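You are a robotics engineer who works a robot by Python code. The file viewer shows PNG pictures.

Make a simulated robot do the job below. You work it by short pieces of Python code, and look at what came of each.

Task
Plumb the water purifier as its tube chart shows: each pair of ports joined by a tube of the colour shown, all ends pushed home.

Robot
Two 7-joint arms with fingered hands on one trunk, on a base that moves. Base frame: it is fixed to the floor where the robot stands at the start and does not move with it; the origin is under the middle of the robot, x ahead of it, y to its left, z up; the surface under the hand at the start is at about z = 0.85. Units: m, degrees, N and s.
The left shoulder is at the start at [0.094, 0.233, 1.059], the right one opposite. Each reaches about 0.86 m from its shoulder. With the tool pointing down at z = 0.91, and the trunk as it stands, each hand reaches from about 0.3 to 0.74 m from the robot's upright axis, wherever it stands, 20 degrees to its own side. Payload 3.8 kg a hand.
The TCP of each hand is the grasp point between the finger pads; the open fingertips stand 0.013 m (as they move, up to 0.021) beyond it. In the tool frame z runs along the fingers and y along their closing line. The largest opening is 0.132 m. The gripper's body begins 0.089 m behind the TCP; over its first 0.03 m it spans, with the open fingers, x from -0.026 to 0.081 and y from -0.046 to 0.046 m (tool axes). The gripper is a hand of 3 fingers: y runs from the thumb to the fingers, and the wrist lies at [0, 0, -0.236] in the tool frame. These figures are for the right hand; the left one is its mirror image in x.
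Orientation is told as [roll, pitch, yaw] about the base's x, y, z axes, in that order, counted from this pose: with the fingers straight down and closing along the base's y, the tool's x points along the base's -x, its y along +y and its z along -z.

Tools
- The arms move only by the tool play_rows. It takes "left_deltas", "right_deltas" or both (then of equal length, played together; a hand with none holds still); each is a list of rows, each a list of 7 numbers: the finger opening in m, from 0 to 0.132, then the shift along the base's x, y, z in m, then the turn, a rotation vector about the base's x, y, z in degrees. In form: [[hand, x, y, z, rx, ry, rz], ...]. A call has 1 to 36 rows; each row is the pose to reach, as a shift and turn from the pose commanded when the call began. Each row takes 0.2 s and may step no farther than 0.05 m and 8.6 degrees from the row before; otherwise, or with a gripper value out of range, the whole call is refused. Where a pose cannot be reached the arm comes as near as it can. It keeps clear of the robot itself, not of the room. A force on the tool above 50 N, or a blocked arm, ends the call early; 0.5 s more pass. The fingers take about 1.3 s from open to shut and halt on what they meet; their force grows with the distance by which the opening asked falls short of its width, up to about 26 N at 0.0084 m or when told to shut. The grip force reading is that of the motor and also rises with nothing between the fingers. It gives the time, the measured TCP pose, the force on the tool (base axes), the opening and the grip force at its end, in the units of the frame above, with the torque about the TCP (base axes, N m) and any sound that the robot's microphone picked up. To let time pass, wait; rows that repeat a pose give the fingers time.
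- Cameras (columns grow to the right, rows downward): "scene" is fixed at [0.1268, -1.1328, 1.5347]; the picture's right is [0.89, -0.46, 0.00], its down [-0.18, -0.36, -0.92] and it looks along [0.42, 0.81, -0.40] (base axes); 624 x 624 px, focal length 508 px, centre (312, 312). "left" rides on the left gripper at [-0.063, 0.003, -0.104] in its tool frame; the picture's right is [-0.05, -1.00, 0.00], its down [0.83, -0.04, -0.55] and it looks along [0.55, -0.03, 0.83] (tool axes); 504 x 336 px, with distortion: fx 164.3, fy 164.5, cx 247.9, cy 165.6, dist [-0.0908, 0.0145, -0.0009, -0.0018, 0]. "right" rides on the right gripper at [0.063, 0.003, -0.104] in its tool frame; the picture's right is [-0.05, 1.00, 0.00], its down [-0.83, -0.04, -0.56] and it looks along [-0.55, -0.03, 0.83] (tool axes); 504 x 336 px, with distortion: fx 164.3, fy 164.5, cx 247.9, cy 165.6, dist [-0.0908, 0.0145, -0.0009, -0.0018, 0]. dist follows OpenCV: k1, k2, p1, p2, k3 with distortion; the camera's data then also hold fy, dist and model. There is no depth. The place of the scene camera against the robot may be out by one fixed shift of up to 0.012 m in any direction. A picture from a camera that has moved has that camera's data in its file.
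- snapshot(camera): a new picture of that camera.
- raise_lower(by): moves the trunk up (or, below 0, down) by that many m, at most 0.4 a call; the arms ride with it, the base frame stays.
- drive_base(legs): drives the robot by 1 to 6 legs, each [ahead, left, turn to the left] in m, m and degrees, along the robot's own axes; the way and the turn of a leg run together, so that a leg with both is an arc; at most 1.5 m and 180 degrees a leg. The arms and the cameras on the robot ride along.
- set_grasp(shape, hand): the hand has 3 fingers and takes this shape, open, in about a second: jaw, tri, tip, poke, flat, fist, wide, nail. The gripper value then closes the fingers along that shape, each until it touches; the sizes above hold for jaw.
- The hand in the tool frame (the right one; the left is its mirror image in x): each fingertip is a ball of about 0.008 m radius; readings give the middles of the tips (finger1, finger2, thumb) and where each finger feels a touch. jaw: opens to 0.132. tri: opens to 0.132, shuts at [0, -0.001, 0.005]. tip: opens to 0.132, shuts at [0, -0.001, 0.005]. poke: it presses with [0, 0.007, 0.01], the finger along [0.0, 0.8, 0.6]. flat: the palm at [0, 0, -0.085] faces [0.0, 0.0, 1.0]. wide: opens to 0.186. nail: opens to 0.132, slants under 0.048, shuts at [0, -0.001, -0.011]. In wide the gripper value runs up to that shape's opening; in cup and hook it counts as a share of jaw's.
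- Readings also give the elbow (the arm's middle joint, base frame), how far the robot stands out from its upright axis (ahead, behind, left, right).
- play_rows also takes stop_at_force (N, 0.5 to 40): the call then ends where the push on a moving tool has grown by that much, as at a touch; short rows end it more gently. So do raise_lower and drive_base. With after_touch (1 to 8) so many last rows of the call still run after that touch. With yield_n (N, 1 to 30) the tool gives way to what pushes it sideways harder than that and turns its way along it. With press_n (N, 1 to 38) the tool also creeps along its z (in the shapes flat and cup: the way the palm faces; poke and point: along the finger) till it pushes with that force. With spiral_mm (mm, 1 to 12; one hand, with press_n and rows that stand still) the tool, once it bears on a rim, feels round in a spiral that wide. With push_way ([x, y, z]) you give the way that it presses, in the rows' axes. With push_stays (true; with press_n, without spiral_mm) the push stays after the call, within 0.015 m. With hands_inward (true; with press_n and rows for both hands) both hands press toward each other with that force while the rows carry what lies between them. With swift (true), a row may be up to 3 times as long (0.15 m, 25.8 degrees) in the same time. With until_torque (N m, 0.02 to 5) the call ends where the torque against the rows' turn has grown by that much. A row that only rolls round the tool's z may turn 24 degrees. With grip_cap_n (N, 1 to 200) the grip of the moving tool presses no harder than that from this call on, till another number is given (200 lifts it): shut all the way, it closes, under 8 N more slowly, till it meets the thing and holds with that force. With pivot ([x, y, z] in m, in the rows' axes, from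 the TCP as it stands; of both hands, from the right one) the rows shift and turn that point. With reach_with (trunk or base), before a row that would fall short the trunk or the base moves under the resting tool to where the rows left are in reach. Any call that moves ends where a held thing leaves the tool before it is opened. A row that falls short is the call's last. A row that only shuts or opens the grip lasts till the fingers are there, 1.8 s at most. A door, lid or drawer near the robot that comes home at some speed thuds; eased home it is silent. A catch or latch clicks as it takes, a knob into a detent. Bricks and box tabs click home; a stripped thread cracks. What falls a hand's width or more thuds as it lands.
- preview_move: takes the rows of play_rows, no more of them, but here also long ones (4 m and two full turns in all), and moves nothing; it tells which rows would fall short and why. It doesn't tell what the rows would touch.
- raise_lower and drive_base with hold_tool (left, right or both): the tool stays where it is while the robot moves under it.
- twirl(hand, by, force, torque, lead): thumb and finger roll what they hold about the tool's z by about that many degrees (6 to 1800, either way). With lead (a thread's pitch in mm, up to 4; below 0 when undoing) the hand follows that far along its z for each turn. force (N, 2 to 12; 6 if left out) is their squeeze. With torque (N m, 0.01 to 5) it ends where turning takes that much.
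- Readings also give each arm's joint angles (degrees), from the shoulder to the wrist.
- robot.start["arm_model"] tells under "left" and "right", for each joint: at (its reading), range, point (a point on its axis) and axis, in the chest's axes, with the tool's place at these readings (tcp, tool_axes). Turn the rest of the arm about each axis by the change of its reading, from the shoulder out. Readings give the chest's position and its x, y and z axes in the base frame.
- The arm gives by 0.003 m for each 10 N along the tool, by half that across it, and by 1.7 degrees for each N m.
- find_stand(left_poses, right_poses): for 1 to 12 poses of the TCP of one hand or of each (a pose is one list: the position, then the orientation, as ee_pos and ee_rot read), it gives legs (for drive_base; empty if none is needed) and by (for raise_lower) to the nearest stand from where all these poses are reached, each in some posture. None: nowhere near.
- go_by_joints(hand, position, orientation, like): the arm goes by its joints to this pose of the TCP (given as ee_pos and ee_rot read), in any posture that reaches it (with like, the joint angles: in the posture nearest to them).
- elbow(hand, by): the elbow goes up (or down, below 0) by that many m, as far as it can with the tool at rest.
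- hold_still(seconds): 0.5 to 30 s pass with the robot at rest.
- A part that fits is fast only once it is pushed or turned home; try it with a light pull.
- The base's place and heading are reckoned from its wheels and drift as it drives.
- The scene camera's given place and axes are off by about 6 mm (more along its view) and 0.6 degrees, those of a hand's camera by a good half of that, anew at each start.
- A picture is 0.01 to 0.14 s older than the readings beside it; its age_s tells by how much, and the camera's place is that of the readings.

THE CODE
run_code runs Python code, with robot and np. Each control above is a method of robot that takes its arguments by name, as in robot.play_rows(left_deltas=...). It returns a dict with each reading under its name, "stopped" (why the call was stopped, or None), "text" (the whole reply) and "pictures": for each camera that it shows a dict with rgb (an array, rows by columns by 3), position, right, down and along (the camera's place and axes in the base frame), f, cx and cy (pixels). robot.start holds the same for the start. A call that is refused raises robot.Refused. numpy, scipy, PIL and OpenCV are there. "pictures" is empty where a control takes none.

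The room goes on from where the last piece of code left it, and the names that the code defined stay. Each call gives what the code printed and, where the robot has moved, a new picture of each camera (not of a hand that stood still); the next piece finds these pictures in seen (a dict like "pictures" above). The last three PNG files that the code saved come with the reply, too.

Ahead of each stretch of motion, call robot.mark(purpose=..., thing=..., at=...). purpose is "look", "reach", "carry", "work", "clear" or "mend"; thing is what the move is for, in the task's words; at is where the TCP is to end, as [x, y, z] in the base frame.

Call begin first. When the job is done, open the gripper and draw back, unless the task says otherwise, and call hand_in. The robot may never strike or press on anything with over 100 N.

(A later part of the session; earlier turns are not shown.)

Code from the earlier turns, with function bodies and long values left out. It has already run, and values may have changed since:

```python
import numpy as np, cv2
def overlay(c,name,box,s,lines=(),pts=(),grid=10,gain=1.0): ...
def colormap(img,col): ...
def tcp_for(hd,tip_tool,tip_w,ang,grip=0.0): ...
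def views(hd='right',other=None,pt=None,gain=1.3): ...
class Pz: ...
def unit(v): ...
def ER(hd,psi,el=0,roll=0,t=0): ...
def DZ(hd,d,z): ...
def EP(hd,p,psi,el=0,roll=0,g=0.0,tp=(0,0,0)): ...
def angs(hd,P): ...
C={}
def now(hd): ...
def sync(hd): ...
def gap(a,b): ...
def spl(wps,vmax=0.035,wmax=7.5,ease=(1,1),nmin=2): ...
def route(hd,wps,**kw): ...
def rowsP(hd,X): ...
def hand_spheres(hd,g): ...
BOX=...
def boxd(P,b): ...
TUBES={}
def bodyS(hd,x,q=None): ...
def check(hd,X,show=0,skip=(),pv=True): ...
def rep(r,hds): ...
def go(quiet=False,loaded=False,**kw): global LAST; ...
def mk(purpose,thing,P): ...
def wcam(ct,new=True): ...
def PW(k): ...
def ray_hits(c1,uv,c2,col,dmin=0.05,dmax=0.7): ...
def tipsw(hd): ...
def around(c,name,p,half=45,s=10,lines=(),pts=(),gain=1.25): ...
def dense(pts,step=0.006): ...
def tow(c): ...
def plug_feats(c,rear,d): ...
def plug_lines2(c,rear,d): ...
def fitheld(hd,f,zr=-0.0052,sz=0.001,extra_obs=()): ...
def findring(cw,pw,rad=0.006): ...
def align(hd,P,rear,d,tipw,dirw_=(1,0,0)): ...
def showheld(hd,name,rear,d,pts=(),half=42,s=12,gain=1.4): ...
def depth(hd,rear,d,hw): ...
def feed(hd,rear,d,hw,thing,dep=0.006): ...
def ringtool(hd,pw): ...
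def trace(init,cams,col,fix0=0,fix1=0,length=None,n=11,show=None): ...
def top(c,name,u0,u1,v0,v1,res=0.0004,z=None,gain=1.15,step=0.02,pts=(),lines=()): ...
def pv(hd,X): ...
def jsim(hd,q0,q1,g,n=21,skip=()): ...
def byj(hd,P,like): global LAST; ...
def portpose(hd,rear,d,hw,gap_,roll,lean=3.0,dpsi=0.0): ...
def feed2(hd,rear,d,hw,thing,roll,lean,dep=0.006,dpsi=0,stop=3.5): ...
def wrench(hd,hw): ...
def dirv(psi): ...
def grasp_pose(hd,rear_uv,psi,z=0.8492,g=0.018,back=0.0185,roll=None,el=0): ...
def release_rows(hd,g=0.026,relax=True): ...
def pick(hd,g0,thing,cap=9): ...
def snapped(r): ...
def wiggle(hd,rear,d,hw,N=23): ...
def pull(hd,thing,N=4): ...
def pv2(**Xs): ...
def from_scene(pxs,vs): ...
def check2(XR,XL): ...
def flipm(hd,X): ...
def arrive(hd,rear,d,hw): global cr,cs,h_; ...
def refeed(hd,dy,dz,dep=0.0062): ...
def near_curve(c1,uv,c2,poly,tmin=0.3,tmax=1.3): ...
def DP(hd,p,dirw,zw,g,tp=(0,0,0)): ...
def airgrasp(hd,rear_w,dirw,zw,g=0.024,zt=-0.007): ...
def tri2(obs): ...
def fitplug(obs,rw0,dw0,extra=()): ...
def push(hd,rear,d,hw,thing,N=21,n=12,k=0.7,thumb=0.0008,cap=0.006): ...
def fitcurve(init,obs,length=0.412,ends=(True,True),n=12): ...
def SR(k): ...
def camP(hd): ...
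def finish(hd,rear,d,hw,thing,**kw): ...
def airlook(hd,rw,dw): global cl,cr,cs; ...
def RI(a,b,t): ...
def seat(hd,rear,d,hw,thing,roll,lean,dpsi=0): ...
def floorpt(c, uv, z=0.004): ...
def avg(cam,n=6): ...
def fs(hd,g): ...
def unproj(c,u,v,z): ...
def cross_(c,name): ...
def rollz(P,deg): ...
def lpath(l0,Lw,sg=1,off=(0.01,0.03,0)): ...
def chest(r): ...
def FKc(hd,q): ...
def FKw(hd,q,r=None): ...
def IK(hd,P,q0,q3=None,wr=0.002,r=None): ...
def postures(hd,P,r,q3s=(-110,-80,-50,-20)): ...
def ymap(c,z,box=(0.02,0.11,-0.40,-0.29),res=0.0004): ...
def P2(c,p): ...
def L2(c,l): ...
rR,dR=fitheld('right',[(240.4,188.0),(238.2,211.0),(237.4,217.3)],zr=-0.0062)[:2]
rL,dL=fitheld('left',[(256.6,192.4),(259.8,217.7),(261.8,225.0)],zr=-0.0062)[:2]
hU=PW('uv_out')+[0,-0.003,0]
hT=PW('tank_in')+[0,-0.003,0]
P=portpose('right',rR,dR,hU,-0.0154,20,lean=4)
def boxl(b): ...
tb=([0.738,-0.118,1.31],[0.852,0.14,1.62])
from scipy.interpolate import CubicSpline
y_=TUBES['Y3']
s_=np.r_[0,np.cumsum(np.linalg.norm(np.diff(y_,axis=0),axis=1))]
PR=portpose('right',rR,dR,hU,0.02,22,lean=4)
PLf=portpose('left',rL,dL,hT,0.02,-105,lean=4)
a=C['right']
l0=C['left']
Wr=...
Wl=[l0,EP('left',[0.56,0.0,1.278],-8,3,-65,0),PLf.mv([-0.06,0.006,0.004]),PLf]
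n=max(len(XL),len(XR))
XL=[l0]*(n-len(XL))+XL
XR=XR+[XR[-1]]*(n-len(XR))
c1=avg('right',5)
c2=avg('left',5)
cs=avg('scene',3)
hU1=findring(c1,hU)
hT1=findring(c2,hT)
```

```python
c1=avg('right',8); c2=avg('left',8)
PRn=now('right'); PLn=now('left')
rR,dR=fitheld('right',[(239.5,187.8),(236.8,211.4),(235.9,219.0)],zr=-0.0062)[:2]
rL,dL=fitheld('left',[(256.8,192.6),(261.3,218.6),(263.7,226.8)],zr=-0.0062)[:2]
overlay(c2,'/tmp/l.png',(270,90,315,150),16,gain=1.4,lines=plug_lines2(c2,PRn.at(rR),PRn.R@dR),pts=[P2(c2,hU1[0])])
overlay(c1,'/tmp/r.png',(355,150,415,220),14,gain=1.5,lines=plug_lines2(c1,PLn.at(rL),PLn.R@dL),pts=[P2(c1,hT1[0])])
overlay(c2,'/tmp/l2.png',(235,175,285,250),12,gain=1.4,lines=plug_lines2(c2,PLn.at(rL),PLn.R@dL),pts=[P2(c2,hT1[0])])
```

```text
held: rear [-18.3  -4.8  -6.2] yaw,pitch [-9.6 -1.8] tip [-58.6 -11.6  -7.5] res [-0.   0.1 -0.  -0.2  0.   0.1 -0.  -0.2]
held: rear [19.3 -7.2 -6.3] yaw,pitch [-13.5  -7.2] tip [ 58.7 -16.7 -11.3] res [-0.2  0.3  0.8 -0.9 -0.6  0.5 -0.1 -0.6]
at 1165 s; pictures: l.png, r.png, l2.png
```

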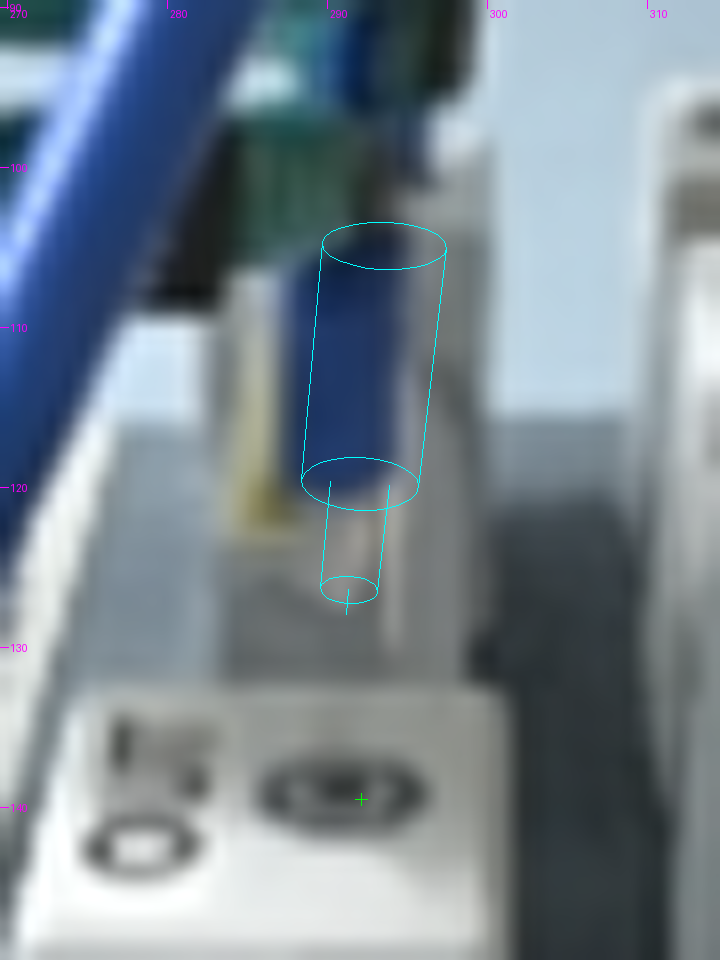

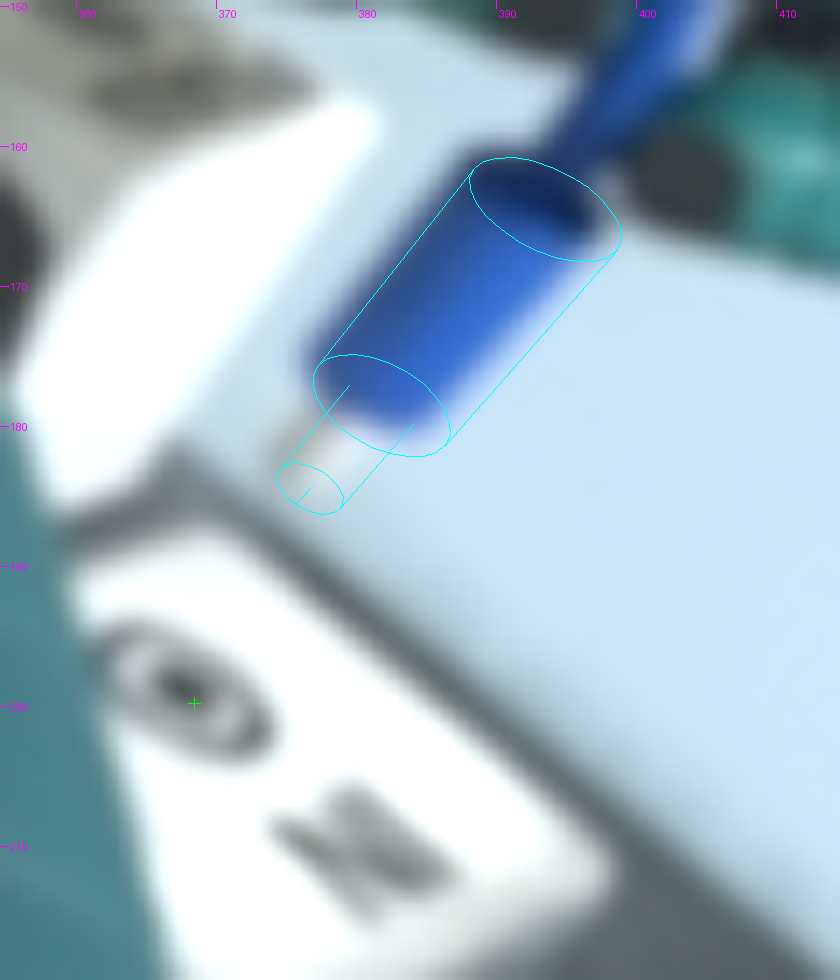

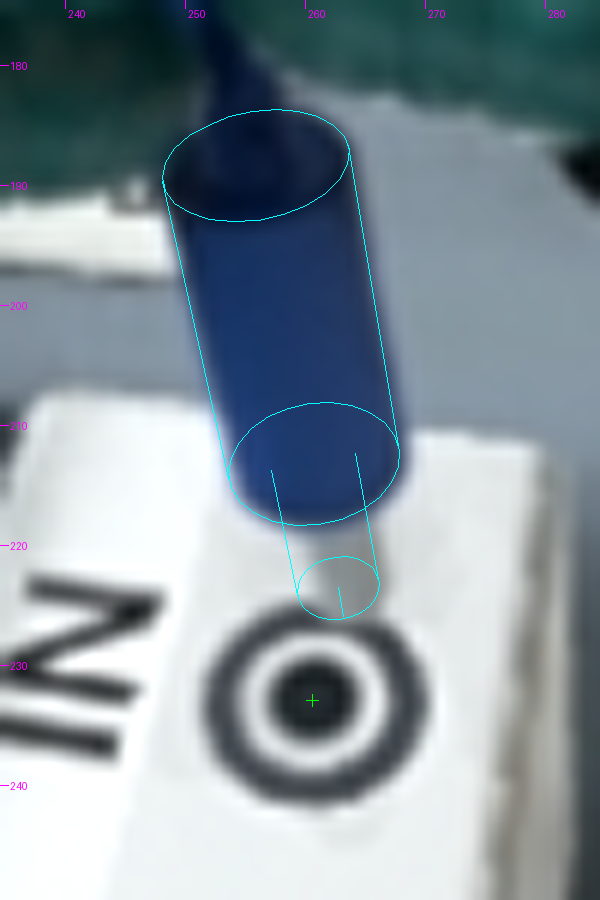

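```python
b=P2(c2,hU1[0])-np.array([290.9,139.2]); print(b)
rR,dR=fitheld('right',[(239.5,187.8),(236.8,211.4),(235.9,219.0)],zr=-0.0075,sz=0.0015,extra_obs=[(c2,0.004,np.array([290.9,107.0])+b,0.5),(c2,0.0225,np.array([290.5,117.8])+b,0.5)])[:2]
P=portpose('right',rR,dR,hU1[0],0.0,22,lean=4); print(P.p,angs('right',P))
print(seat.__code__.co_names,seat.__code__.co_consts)
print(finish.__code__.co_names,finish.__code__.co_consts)
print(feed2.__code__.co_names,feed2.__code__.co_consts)
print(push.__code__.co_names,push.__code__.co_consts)
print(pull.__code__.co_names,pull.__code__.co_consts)
```

```text
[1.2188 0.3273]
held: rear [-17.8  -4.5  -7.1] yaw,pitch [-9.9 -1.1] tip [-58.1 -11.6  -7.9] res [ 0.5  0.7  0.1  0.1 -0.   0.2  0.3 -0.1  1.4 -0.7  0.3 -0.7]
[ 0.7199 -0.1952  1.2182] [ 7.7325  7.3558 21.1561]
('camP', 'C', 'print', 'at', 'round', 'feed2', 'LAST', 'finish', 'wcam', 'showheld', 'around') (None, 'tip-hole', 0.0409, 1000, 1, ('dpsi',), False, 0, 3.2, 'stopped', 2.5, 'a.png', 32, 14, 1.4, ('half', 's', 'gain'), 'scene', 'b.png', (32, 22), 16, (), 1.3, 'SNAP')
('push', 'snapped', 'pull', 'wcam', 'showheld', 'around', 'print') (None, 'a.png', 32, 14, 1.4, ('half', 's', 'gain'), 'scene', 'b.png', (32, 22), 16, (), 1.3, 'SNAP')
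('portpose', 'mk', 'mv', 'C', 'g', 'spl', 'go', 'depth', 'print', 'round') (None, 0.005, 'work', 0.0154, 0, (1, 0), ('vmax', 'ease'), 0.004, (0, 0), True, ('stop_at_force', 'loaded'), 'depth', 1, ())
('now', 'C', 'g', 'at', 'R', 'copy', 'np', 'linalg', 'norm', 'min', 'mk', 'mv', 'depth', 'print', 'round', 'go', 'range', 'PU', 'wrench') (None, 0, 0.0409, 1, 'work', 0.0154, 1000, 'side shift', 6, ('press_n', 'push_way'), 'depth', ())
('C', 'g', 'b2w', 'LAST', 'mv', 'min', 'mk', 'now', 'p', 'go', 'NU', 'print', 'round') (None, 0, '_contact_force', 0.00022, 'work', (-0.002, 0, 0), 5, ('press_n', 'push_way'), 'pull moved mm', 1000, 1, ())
at 1165 s; pictures: none, as the robot has not moved
```

```python
hUf=hU1[0]
ok=seat('right',rR,dR,hUf,'blue tube: UV LAMP OUT',22,4)
print(ok)
```

```text
tip-hole [-21.5  -3.3   2.3]
right t 1166.6 p [ 0.7245 -0.1944  1.2193] ang [ 7.9  7.1 21.2] err [-1.4  0.8  1.1] F [-1.3  0.2  0.4] Fm  w 0.0001 gf 9.1 q [112, 44, -61, 62, 111, -95, -49]
   tips [[0.0119, 0.0068, -0.0104], [-0.0117, 0.0054, -0.0113], [-0.0005, -0.0107, -0.0111]] touch None
  >> stops so far: 1
depth [4.7 1.  0.8]
side shift [ 0.  -1.6  1.9]
right t 1169.3 p [ 0.7396 -0.1942  1.2218] ang [ 8.   7.1 21.1] err [13.7  2.6  1.6] F [-18.4  -0.4   0.2] Fm [-14.5  -0.3  -0.2] w 0.0001 gf 9.0 q [113, 40, -62, 54, 110, -97, -54]
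   tips [[0.0119, 0.0068, -0.0104], [-0.0117, 0.0054, -0.0113], [-0.0005, -0.0107, -0.0111]] touch [None, [-0.0146, 0.0013, -0.0111], None]
  >> heard: snap / stops so far: 1
depth [19.8  1.2  3.3]
F [-14.5  -0.3  -0.2] M at hole [-0.009 -0.076  0.031]
right t 1170.7 p [ 0.7336 -0.1962  1.2198] ang [ 7.6  7.3 21.2] err [-1.9 -2.  -2. ] F [5.5 0.6 0.8] Fm [4.5 0.7 0.4] w 0.0001 gf 8.7 q [112, 42, -61, 59, 110, -96, -51]
   tips [[0.0119, 0.0068, -0.0104], [-0.0112, 0.0054, -0.0093], [-0.0005, -0.0107, -0.0111]] touch None
  >> stops so far: 1
pull moved mm -6.0
SNAP True
True
at 1171 s; pictures: scene, right, a.png, b.png
```

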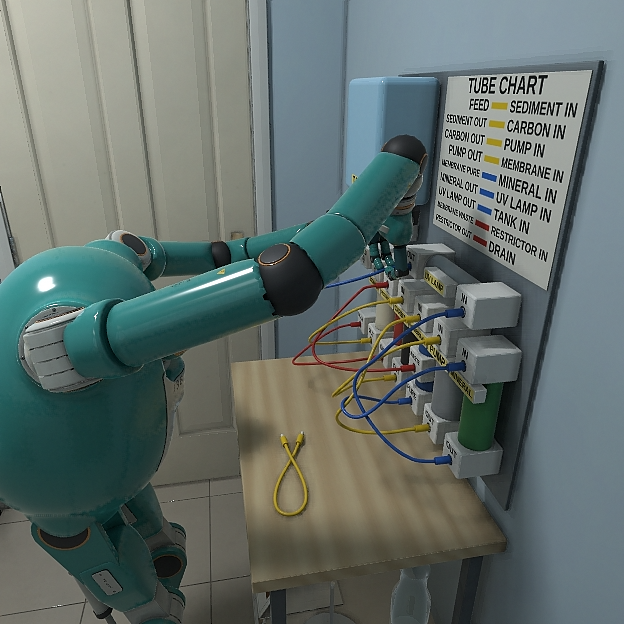

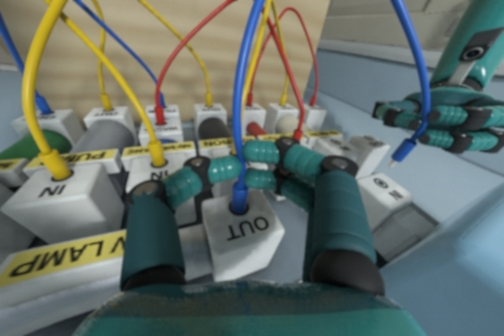

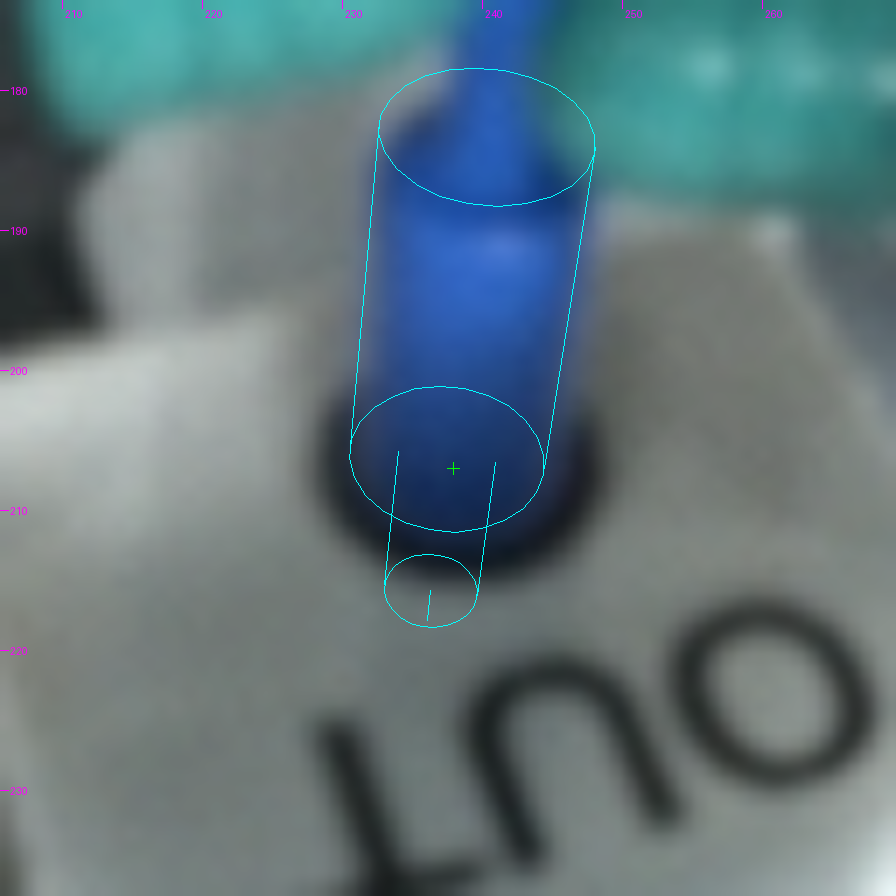

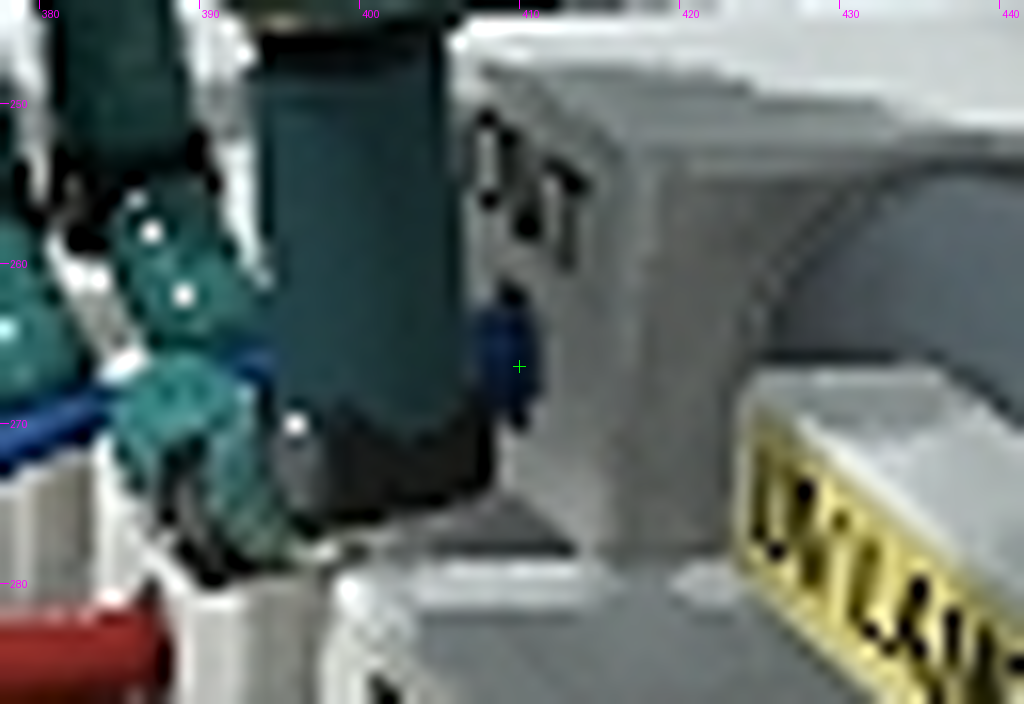

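```python
c1=avg('right',8); c2=avg('left',8); cs=avg('scene',3); PLn=now('left')
hT1=findring(c2,hT); print(hT1)
overlay(c1,'/tmp/r.png',(365,130,430,200),13,gain=1.3,lines=plug_lines2(c1,PLn.at(rL),PLn.R@dL),pts=[P2(c1,hT1[0])])
overlay(c2,'/tmp/l2.png',(235,175,285,250),12,gain=1.4,lines=plug_lines2(c2,PLn.at(rL),PLn.R@dL),pts=[P2(c2,hT1[0])])
top(cs,'/tmp/t.png',0.44,0.64,-0.46,-0.14,0.0004,z=0.8535,step=0.02)
```

```text
(array([ 0.7782, -0.0192,  1.2494]), np.float64(0.5382863379717469))
at 1171 s; pictures: r.png, l2.png, t.png
```

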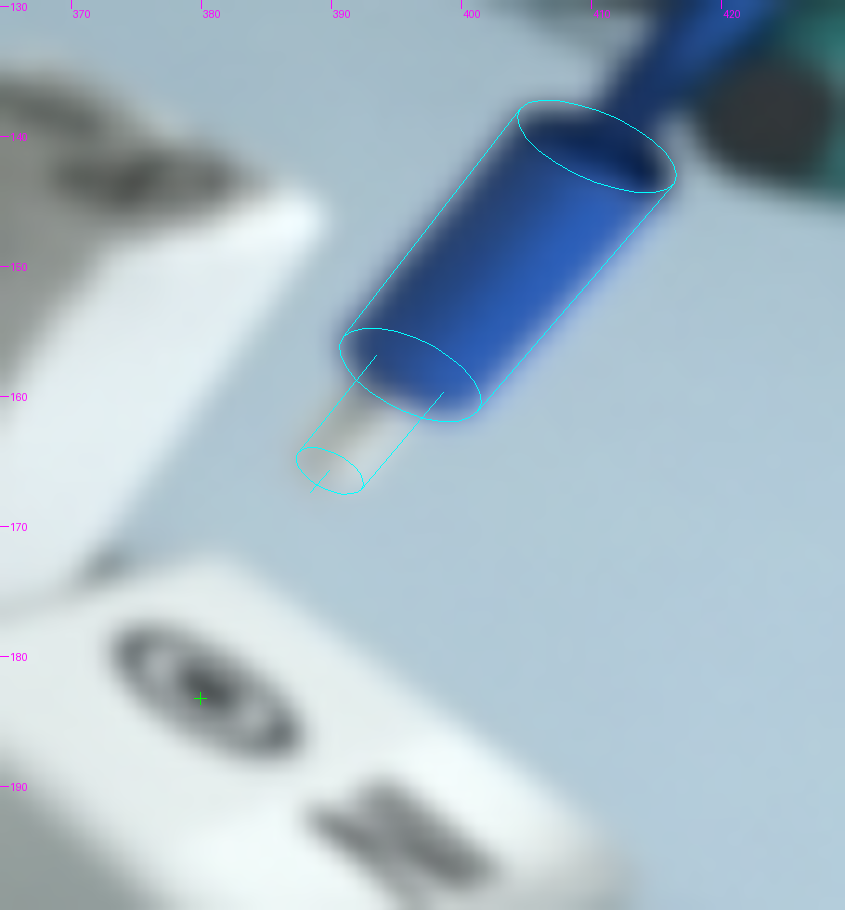

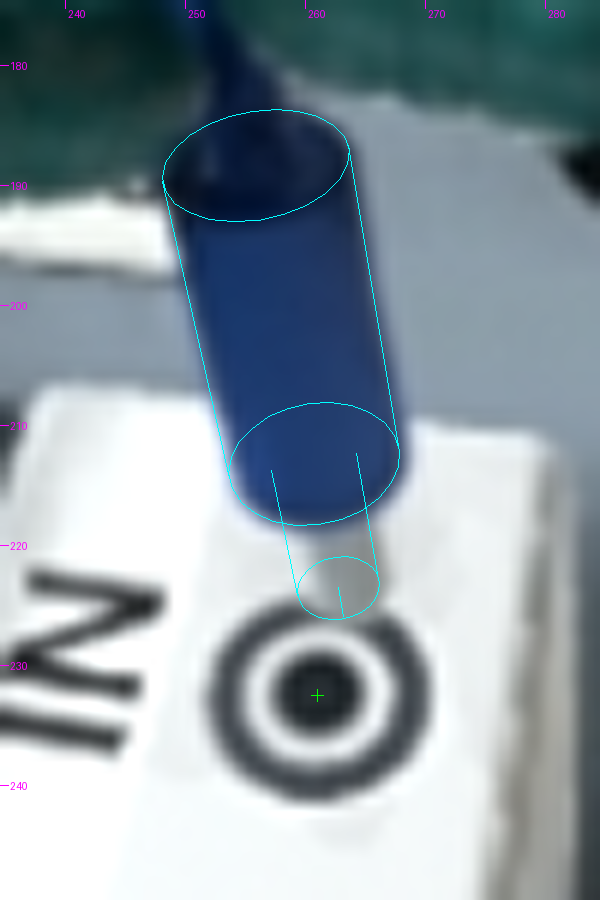

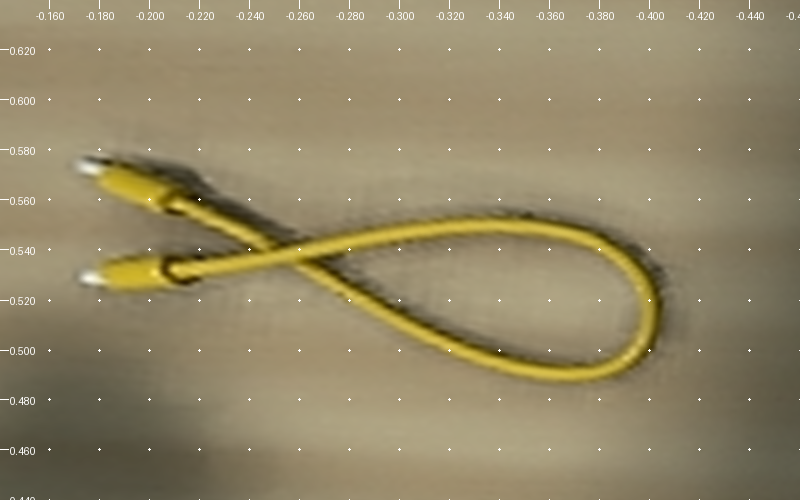

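```python
s_=np.linspace(0,1,40)
b2p=np.array([[0.752,-0.199,1.228],[0.69,-0.195,1.215],[0.62,-0.18,1.19],[0.575,-0.11,1.16],[0.61,-0.04,1.20],[0.68,-0.02,1.24],[0.752,-0.017,1.249]])
sb=np.r_[0,np.cumsum(np.linalg.norm(np.diff(b2p,axis=0),axis=1))]; print(sb[-1]); TUBES['B2']=CubicSpline(sb,b2p)(np.linspace(0,sb[-1],40))
XA=release_rows('right'); a=XA[-1]; print(len(XA),a.g,a.p,now('right').p)
A1=a.mv(-a.R[:,2]*0.03+[-0.006,0,0])
A2=EP('right',[0.64,-0.275,1.265],20,5,18,0.022); A3=EP('right',[0.525,-0.325,1.19],55,0,6,0.02); A4=EP('right',[0.505,-0.315,1.0],85,0,-4,0.018); A5=EP('right',[0.52,-0.308,0.915],96,0,-6,0.018)
Hy=EP('right',[0.546,-0.305,0.876],98,0,-5,0.018); print(np.round(Hy.R[:,2],2))
XB=spl([a,A1,A2,A3,A4,A5,Hy],vmax=0.032,wmax=7.5,ease=(3,4))
print(len(XB)); check('right',XA+XB); flipm('right',XA+XB); check2(XB,[C['left']]*len(XB))
```

```text
0.4713427172023964
2 0.026 [ 0.7344 -0.1962  1.2198] [ 0.7336 -0.1962  1.2198]
[ 0.09  0.01 -1.  ]
22
right rows 24 margin 8 ikerr 0.0 q end [89, 63, -90, 126, 77, -71, -103] {'table': (0.027, 23, 0), 'uv': (0.026, 1, 24), 'Y1': (0.029, 23, 28), 'B2': (0.006, 0, 0)}
   every row is in reach
flip margin 36 at 14
arm gap min 0.135 at 0
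at 1171 s; pictures: scene
```

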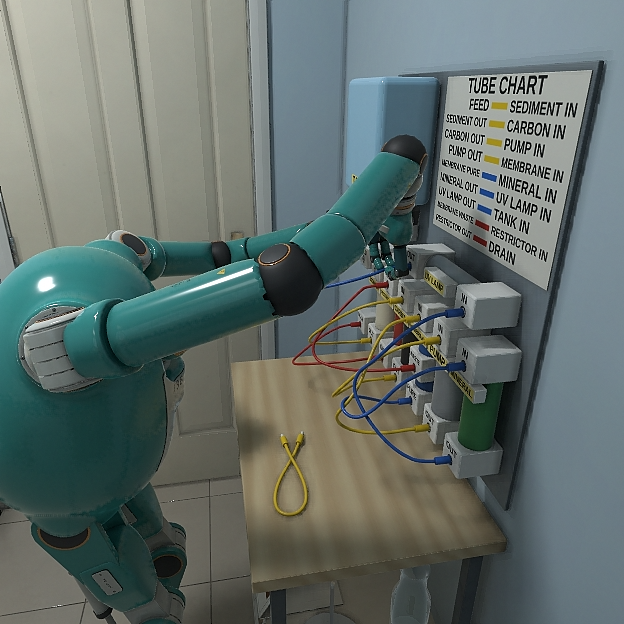

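```python
mk('clear','blue tube: UV LAMP OUT',A1)
r=go(right=XA+[XA[-1]],loaded=True)
mk('reach','yellow tube on the table',Hy)
r=go(right=XB,loaded=True)
c2=avg('left',6); cs=avg('scene',4); PLn=now('left'); hT1=findring(c2,hT); print(hT1)
overlay(c2,'/tmp/l2.png',(235,175,285,250),12,gain=1.4,lines=plug_lines2(c2,PLn.at(rL),PLn.R@dL),pts=[P2(c2,hT1[0])])
overlay(cs,'/tmp/s.png',(325,205,425,285),10,gain=1.2,lines=plug_lines2(cs,PLn.at(rL),PLn.R@dL),pts=[P2(cs,hT1[0])])
```

```text
right t 1173.0 p [ 0.7315 -0.1948  1.2207] ang [ 7.7  7.1 21.3] err [-2.9  1.4  0.9] F [-0.7  0.4  0.2] Fm [-0.1  0.2 -0.6] w 0.0238 gf 0.1 q [112, 42, -61, 59, 110, -96, -51]
  >> stops so far: 1
right t 1177.8 p [ 0.5423 -0.3037  0.878 ] ang [98.  -0.1 -4.7] err [-3.7  1.3  2. ] F [-0.4 -0.2 -0.7] Fm  w 0.019 gf 0.0 q [79, 62, -78, 127, 76, -79, -105]
  >> stops so far: 1
(array([ 0.7782, -0.0168,  1.2502]), np.float64(0.5470450864542169))
at 1178 s; pictures: scene, right, l2.png, s.png
```

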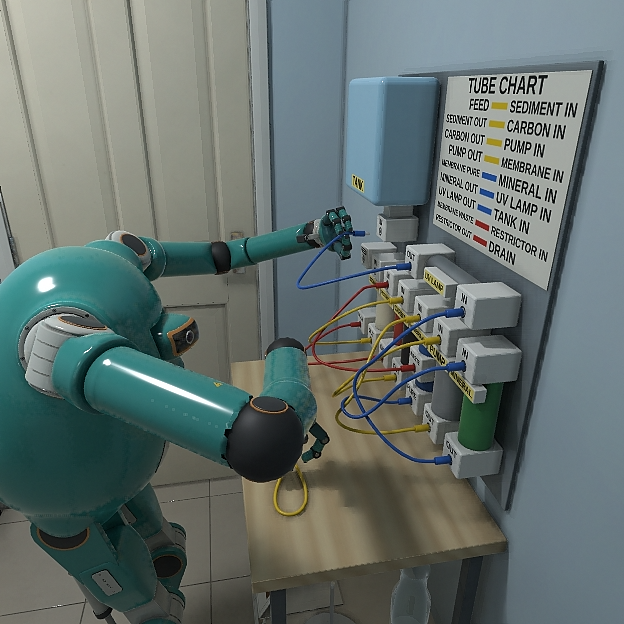

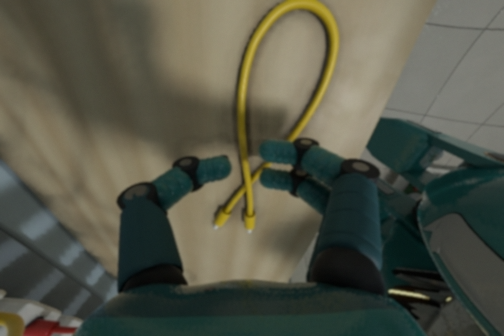

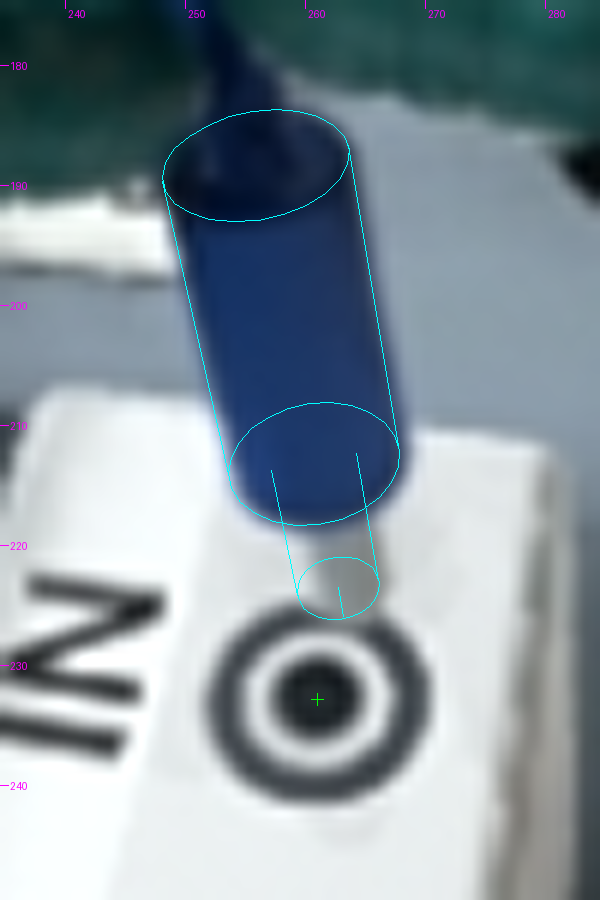

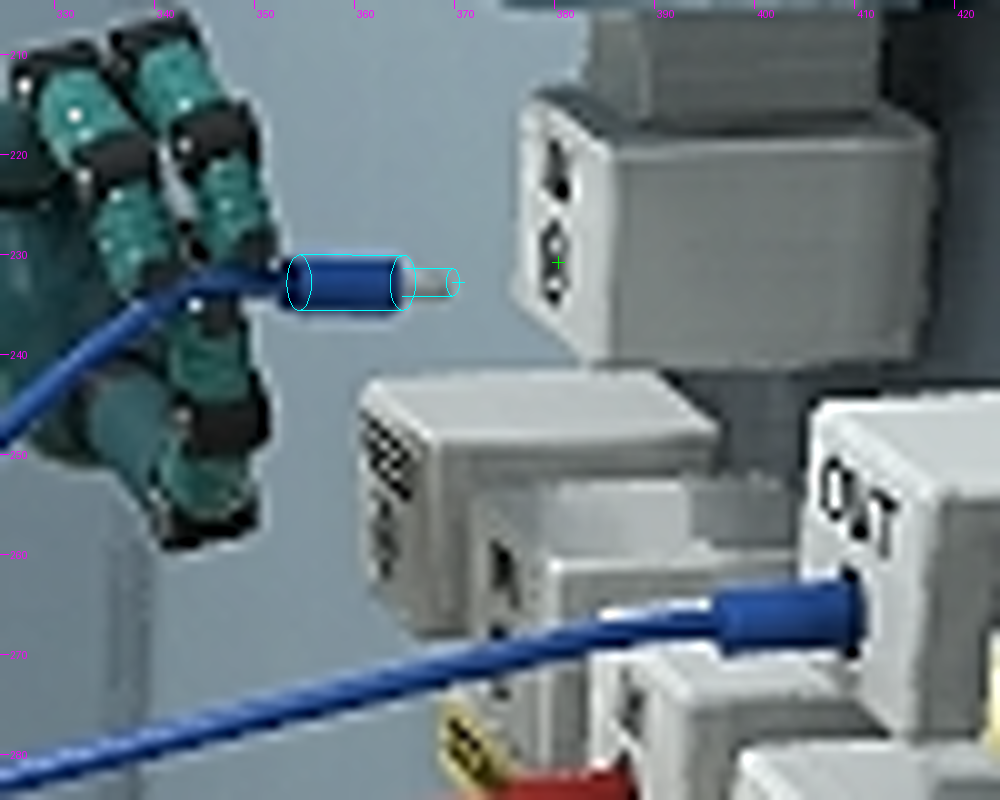

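```python
BOX['tank']=([0.738,-0.118,1.318],[0.9,0.14,1.62])
hTf=hT1[0].copy(); hTf[2]=1.2500; hTf[1]=-0.0172
C['left']=Pz(now('left').p,C['left'].R,0.0)
P=portpose('left',rL,dL,hTf,-0.0154,-105,lean=4); print(P.p,angs('left',P))
ok=check('left',spl([C['left'],P.mv([-0.02,0,0]),P.mv([0.004,0,0])],vmax=0.01),skip=('B2',))
if ok:
    ok=seat('left',rL,dL,hTf,'blue tube: TANK IN',-105,4); print(ok)
```

```text
[ 0.7336 -0.0316  1.2565] [   7.3936   11.9876 -105.3042]
left rows 6 margin 57 ikerr 0.0 q end [66, 55, -33, 76, -12, 58, 89] {'unit': (0.021, 5, 28), 'tin': (0.02, 5, 24), 'tank': (0.013, 5, 6)}
   every row is in reach
tip-hole [-20.1   4.4  -4.4]
left t 1179.6 p [ 0.7233 -0.0329  1.2556] ang [   7.    12.3 -105. ] err [-0.9 -1.3 -0.9] F [-0.4 -1.2  0. ] Fm  w 0.0 gf 9.3 q [63, 55, -30, 80, -15, 56, 91]
   tips [[-0.0123, 0.0044, -0.0102], [0.0125, 0.0051, -0.0107], [0.0004, -0.0106, -0.0113]] touch None
  >> stops so far: 1
depth [ 5.2 -1.6 -0.5]
side shift [ 0.  5. -2.]
left t 1182.3 p [ 0.7392 -0.0268  1.2558] ang [   6.7   12.5 -105. ] err [15.1 -0.2  1.4] F [-19.5   0.7  -0.1] Fm [-14.7   1.3  -0.5] w 0.0 gf 8.6 q [66, 53, -31, 73, -16, 61, 90]
   tips [[-0.0123, 0.0044, -0.0102], [0.0125, 0.0051, -0.0107], [0.0006, -0.0096, -0.0115]] touch [None, [0.0148, 0.0002, -0.012], None]
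  >> heard: snap / stops so far: 1
depth [21.3  4.1 -0.1]
F [-14.7   1.3  -0.5] M at hole [-0.023 -0.07   0.053]
left t 1183.5 p [ 0.733  -0.0252  1.2538] ang [   7.5   12.2 -105. ] err [-1.9  1.7 -2. ] F [5.5 0.3 0.4] Fm [ 2.7 -0.1  0.5] w 0.0 gf 8.6 q [64, 55, -30, 78, -15, 58, 90]
   tips [[-0.0123, 0.0044, -0.0102], [0.0125, 0.0051, -0.0107], [-0.0006, -0.0104, -0.0111]] touch None
  >> stops so far: 1
pull moved mm -6.2
SNAP True
True
at 1184 s; pictures: scene, left, a.png, b.png
```

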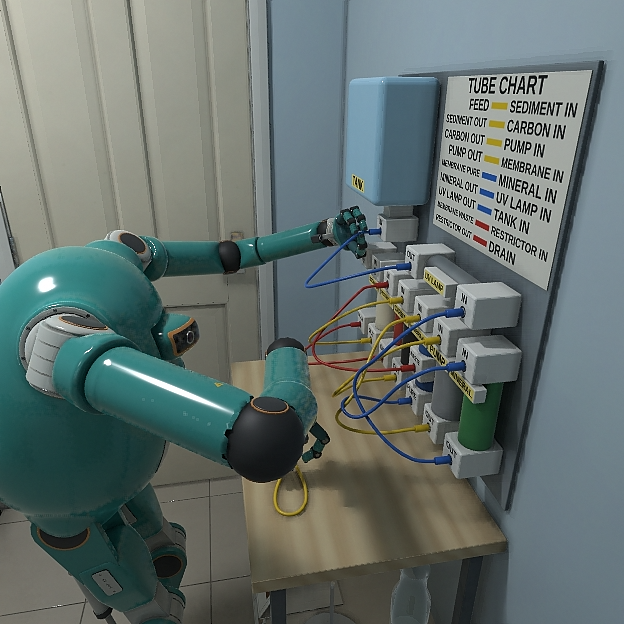

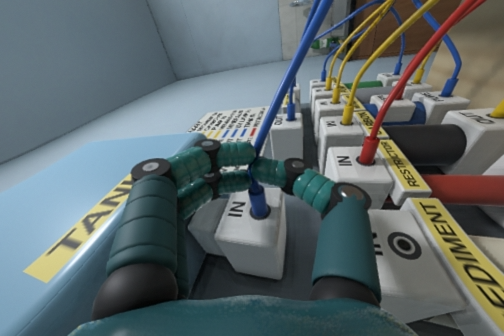

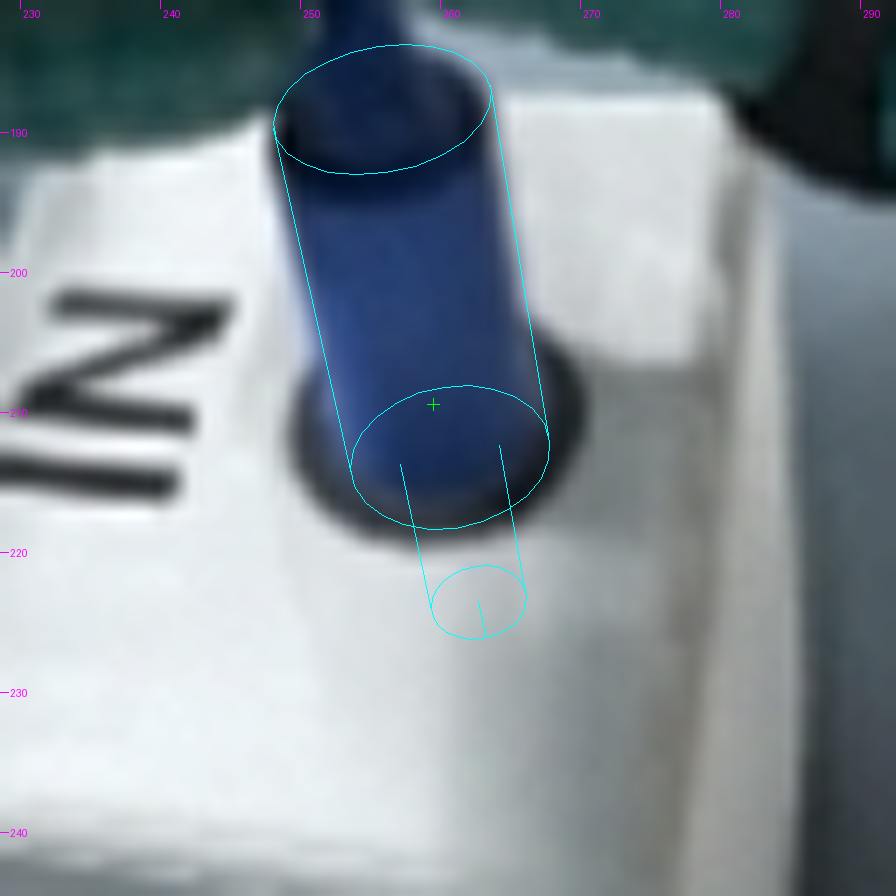

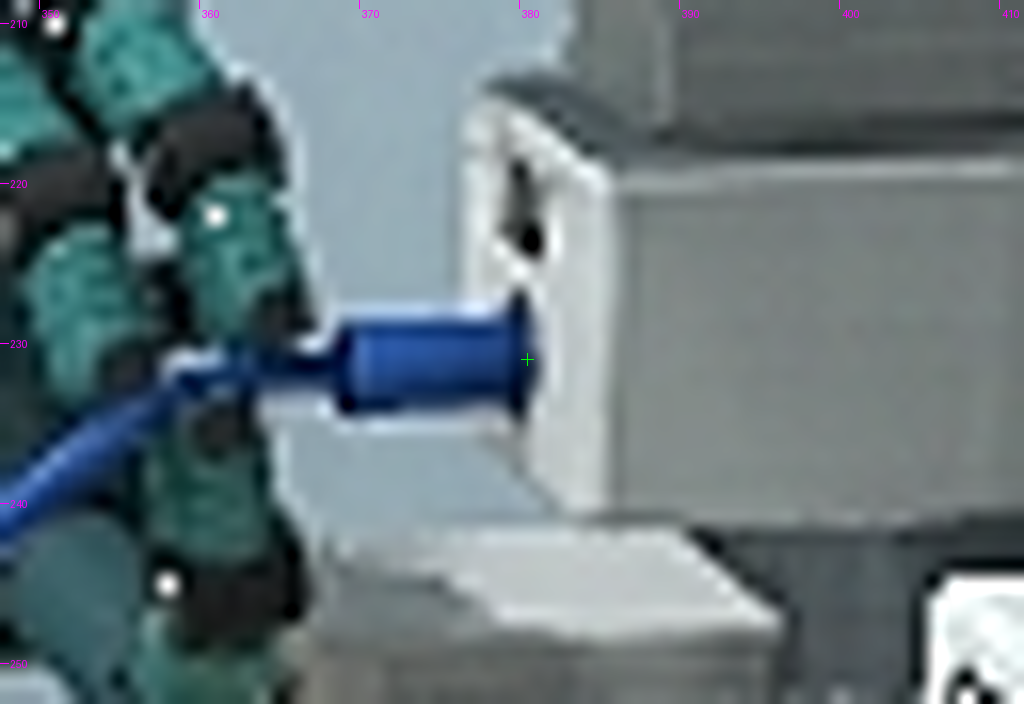

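```python
XA=release_rows('left'); a=XA[-1]
A1=a.mv(-a.R[:,2]*0.035+[-0.012,0,0])
A2=EP('left',[0.65,0.075,1.20],5,-5,-100,0.026); A3=EP('left',[0.55,0.11,1.10],3,-45,-88,0.026)
Lw=DP('left',[0.50,0.09,1.02],[0.2,0.15,-0.97],[-0.1,-0.95,-0.2],0.026)
XB=spl([a,A1,A2,A3,Lw],vmax=0.03,wmax=7,ease=(3,3))
ok=check('left',XA+XB); flipm('left',XA+XB)
if ok:
    mk('clear','blue tube: TANK IN',A1)
    r=go(left=XA+[XA[-1]],loaded=True)
    mk('reach','yellow tube: free end',Lw)
    r=go(left=XB,loaded=True)
cr=avg('right',5)
top(cr,'/tmp/t.png',0.48,0.60,-0.38,-0.18,0.0002,z=0.8545,step=0.02,pts=[(0.546,-0.305)])
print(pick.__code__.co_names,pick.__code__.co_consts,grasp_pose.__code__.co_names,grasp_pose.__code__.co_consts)
```

```text
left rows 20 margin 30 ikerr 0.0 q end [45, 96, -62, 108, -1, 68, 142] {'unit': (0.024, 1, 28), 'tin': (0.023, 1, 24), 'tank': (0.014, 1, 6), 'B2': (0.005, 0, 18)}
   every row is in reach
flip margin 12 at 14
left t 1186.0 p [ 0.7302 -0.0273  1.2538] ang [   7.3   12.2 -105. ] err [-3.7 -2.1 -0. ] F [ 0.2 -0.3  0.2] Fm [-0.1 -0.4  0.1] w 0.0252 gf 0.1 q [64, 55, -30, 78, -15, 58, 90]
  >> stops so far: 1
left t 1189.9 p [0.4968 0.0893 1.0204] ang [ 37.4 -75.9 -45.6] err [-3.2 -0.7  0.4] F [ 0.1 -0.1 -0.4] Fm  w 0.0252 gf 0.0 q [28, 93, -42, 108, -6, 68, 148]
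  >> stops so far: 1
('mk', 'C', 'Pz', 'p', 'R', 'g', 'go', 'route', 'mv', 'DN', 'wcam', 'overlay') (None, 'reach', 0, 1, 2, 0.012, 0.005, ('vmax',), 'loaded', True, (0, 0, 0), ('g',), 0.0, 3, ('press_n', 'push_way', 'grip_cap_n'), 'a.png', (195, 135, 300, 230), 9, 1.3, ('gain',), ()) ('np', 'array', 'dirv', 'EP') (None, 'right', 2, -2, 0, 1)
at 1190 s; pictures: scene, left, t.png
```

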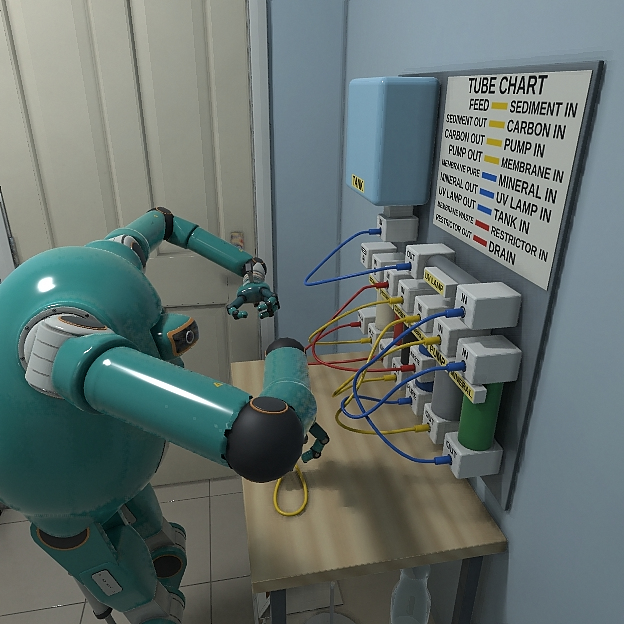

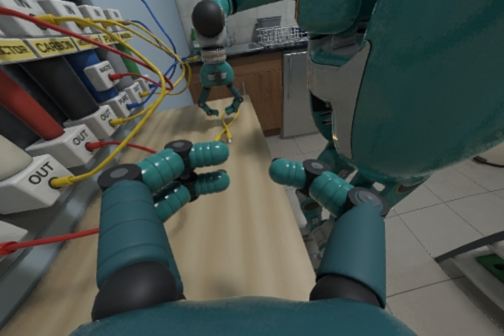

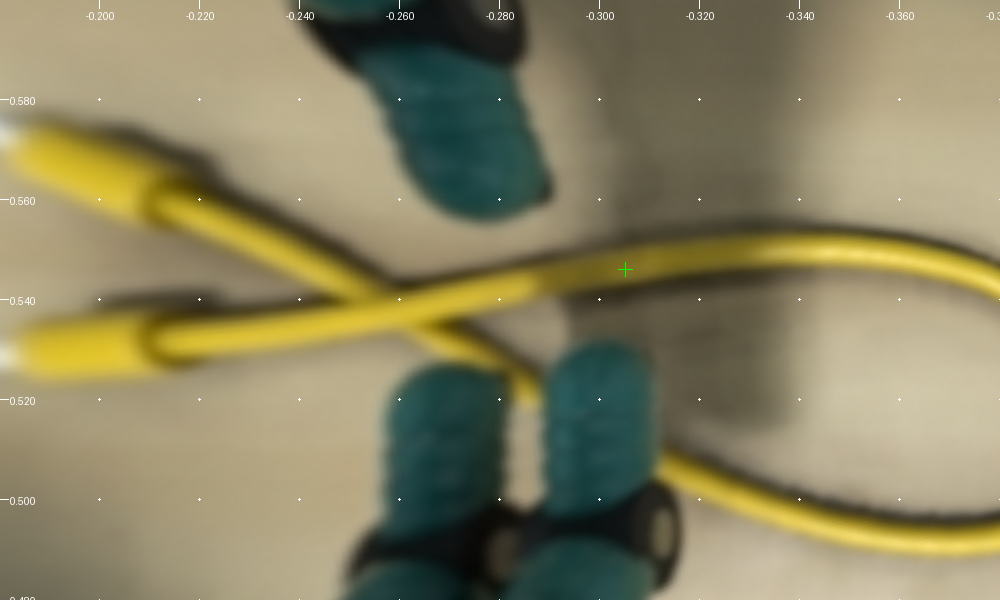

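```python
C['right']=Pz(now('right').p,C['right'].R,C['right'].g)
g0=grasp_pose('right',(0.5485,-0.328),94,g=0.015,back=0.0,roll=0); print(g0.p,angs('right',g0))
ok=check('right',spl([C['right'],g0.mv([0,0,0.012]),g0],vmax=0.008),skip=('table',))
if ok:
    r=pick('right',g0,'yellow tube on the table')
```

```text
[ 0.5485 -0.328   0.8492] [94. -0.  0.]
right rows 8 margin 17 ikerr 0.0 q end [81, 63, -85, 121, 79, -73, -107] {'table': (0.001, 7, 0), 'Y1': (0.011, 4, 28)}
   every row is in reach
right t 1191.4 p [ 0.5501 -0.3289  0.8466] ang [94.3 -0.1 -0.1] err [ 1.6 -0.9 -2.6] F [ 1.1 -0.1  0.2] Fm  w 0.015 gf 0.1 q [76, 62, -79, 120, 78, -77, -109]
   tips [[0.0118, 0.015, -0.0101], [-0.0124, 0.0153, -0.0103], [-0.0003, -0.0176, -0.0118]] touch [[0.0109, 0.0147, -0.0035], None, None]
  >> stops so far: 1
right t 1192.7 p [ 0.5485 -0.3281  0.8481] ang [94.3 -0.2 -0.1] err [-0.  -0.1 -1.1] F [-2.4 -0.6  5.9] Fm [-0.7 -0.2  4.2] w 0.0 gf 0.0 q [76, 62, -79, 121, 78, -77, -109]
   tips [[0.0126, 0.0072, -0.0101], [-0.0121, 0.0074, -0.0104], [0.0002, -0.013, -0.0107]] touch [[0.0113, 0.0073, -0.0023], [-0.0122, 0.0072, -0.0021], [-0.0017, -0.0099, -0.0016]]
  >> stops so far: 1
at 1193 s; pictures: scene, right, a.png
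```

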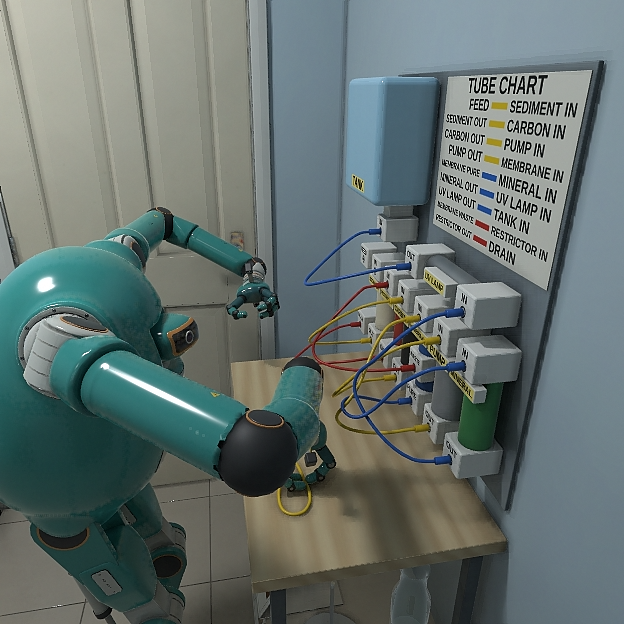

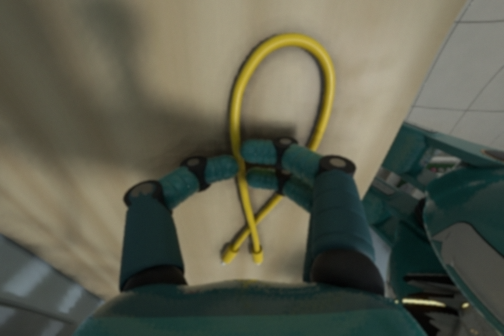

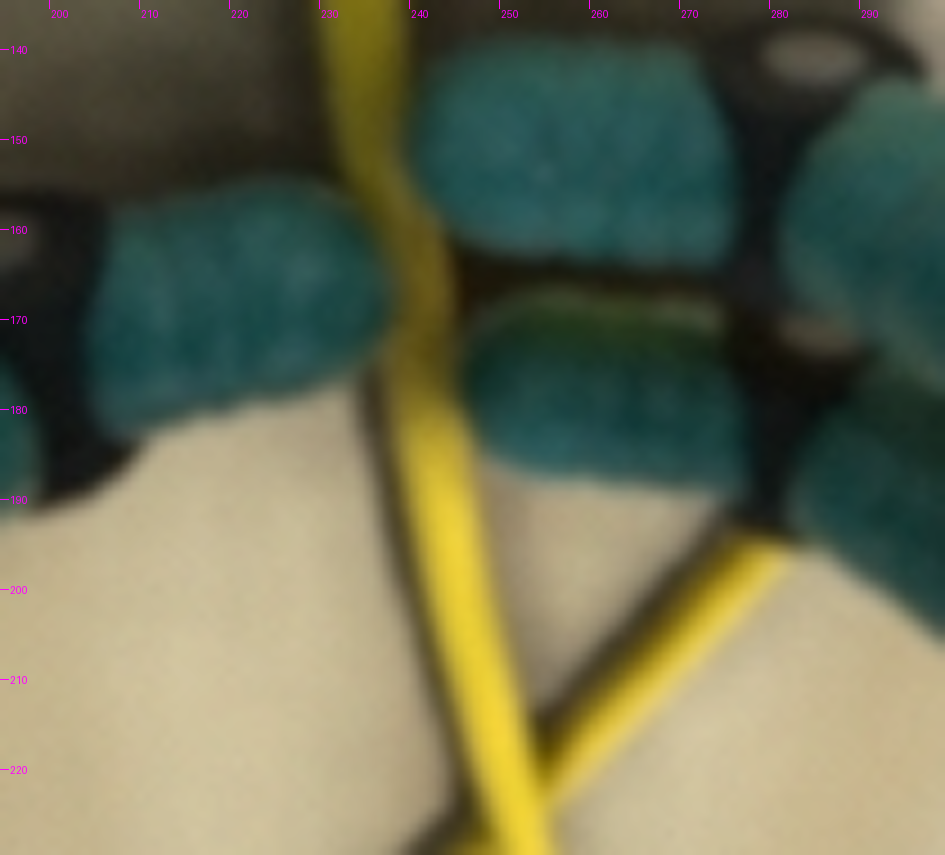

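```python
G=Pz(C['right'].p,C['right'].R,0.0)
r=go(right=[G,G,G],loaded=True,grip_cap_n=9)
cr=avg('right',4); overlay(cr,'/tmp/r.png',(195,125,295,215),9,gain=1.4)
```

```text
right t 1193.8 p [ 0.5506 -0.329   0.8468] ang [94.4 -0.2 -0.1] err [ 2.1 -1.  -1.2] F [-1.4  0.   3. ] Fm [-0.9  0.3  2.8] w 0.0 gf 8.9 q [76, 62, -79, 120, 78, -77, -109]
   tips [[0.0116, 0.0051, -0.0109], [-0.0118, 0.0063, -0.011], [0.0, -0.0128, -0.0125]] touch [[0.0098, 0.005, -0.0032], [-0.0124, 0.0058, -0.0033], [-0.0001, -0.012, -0.0027]]
  >> stops so far: 1
at 1194 s; pictures: scene, r.png
```

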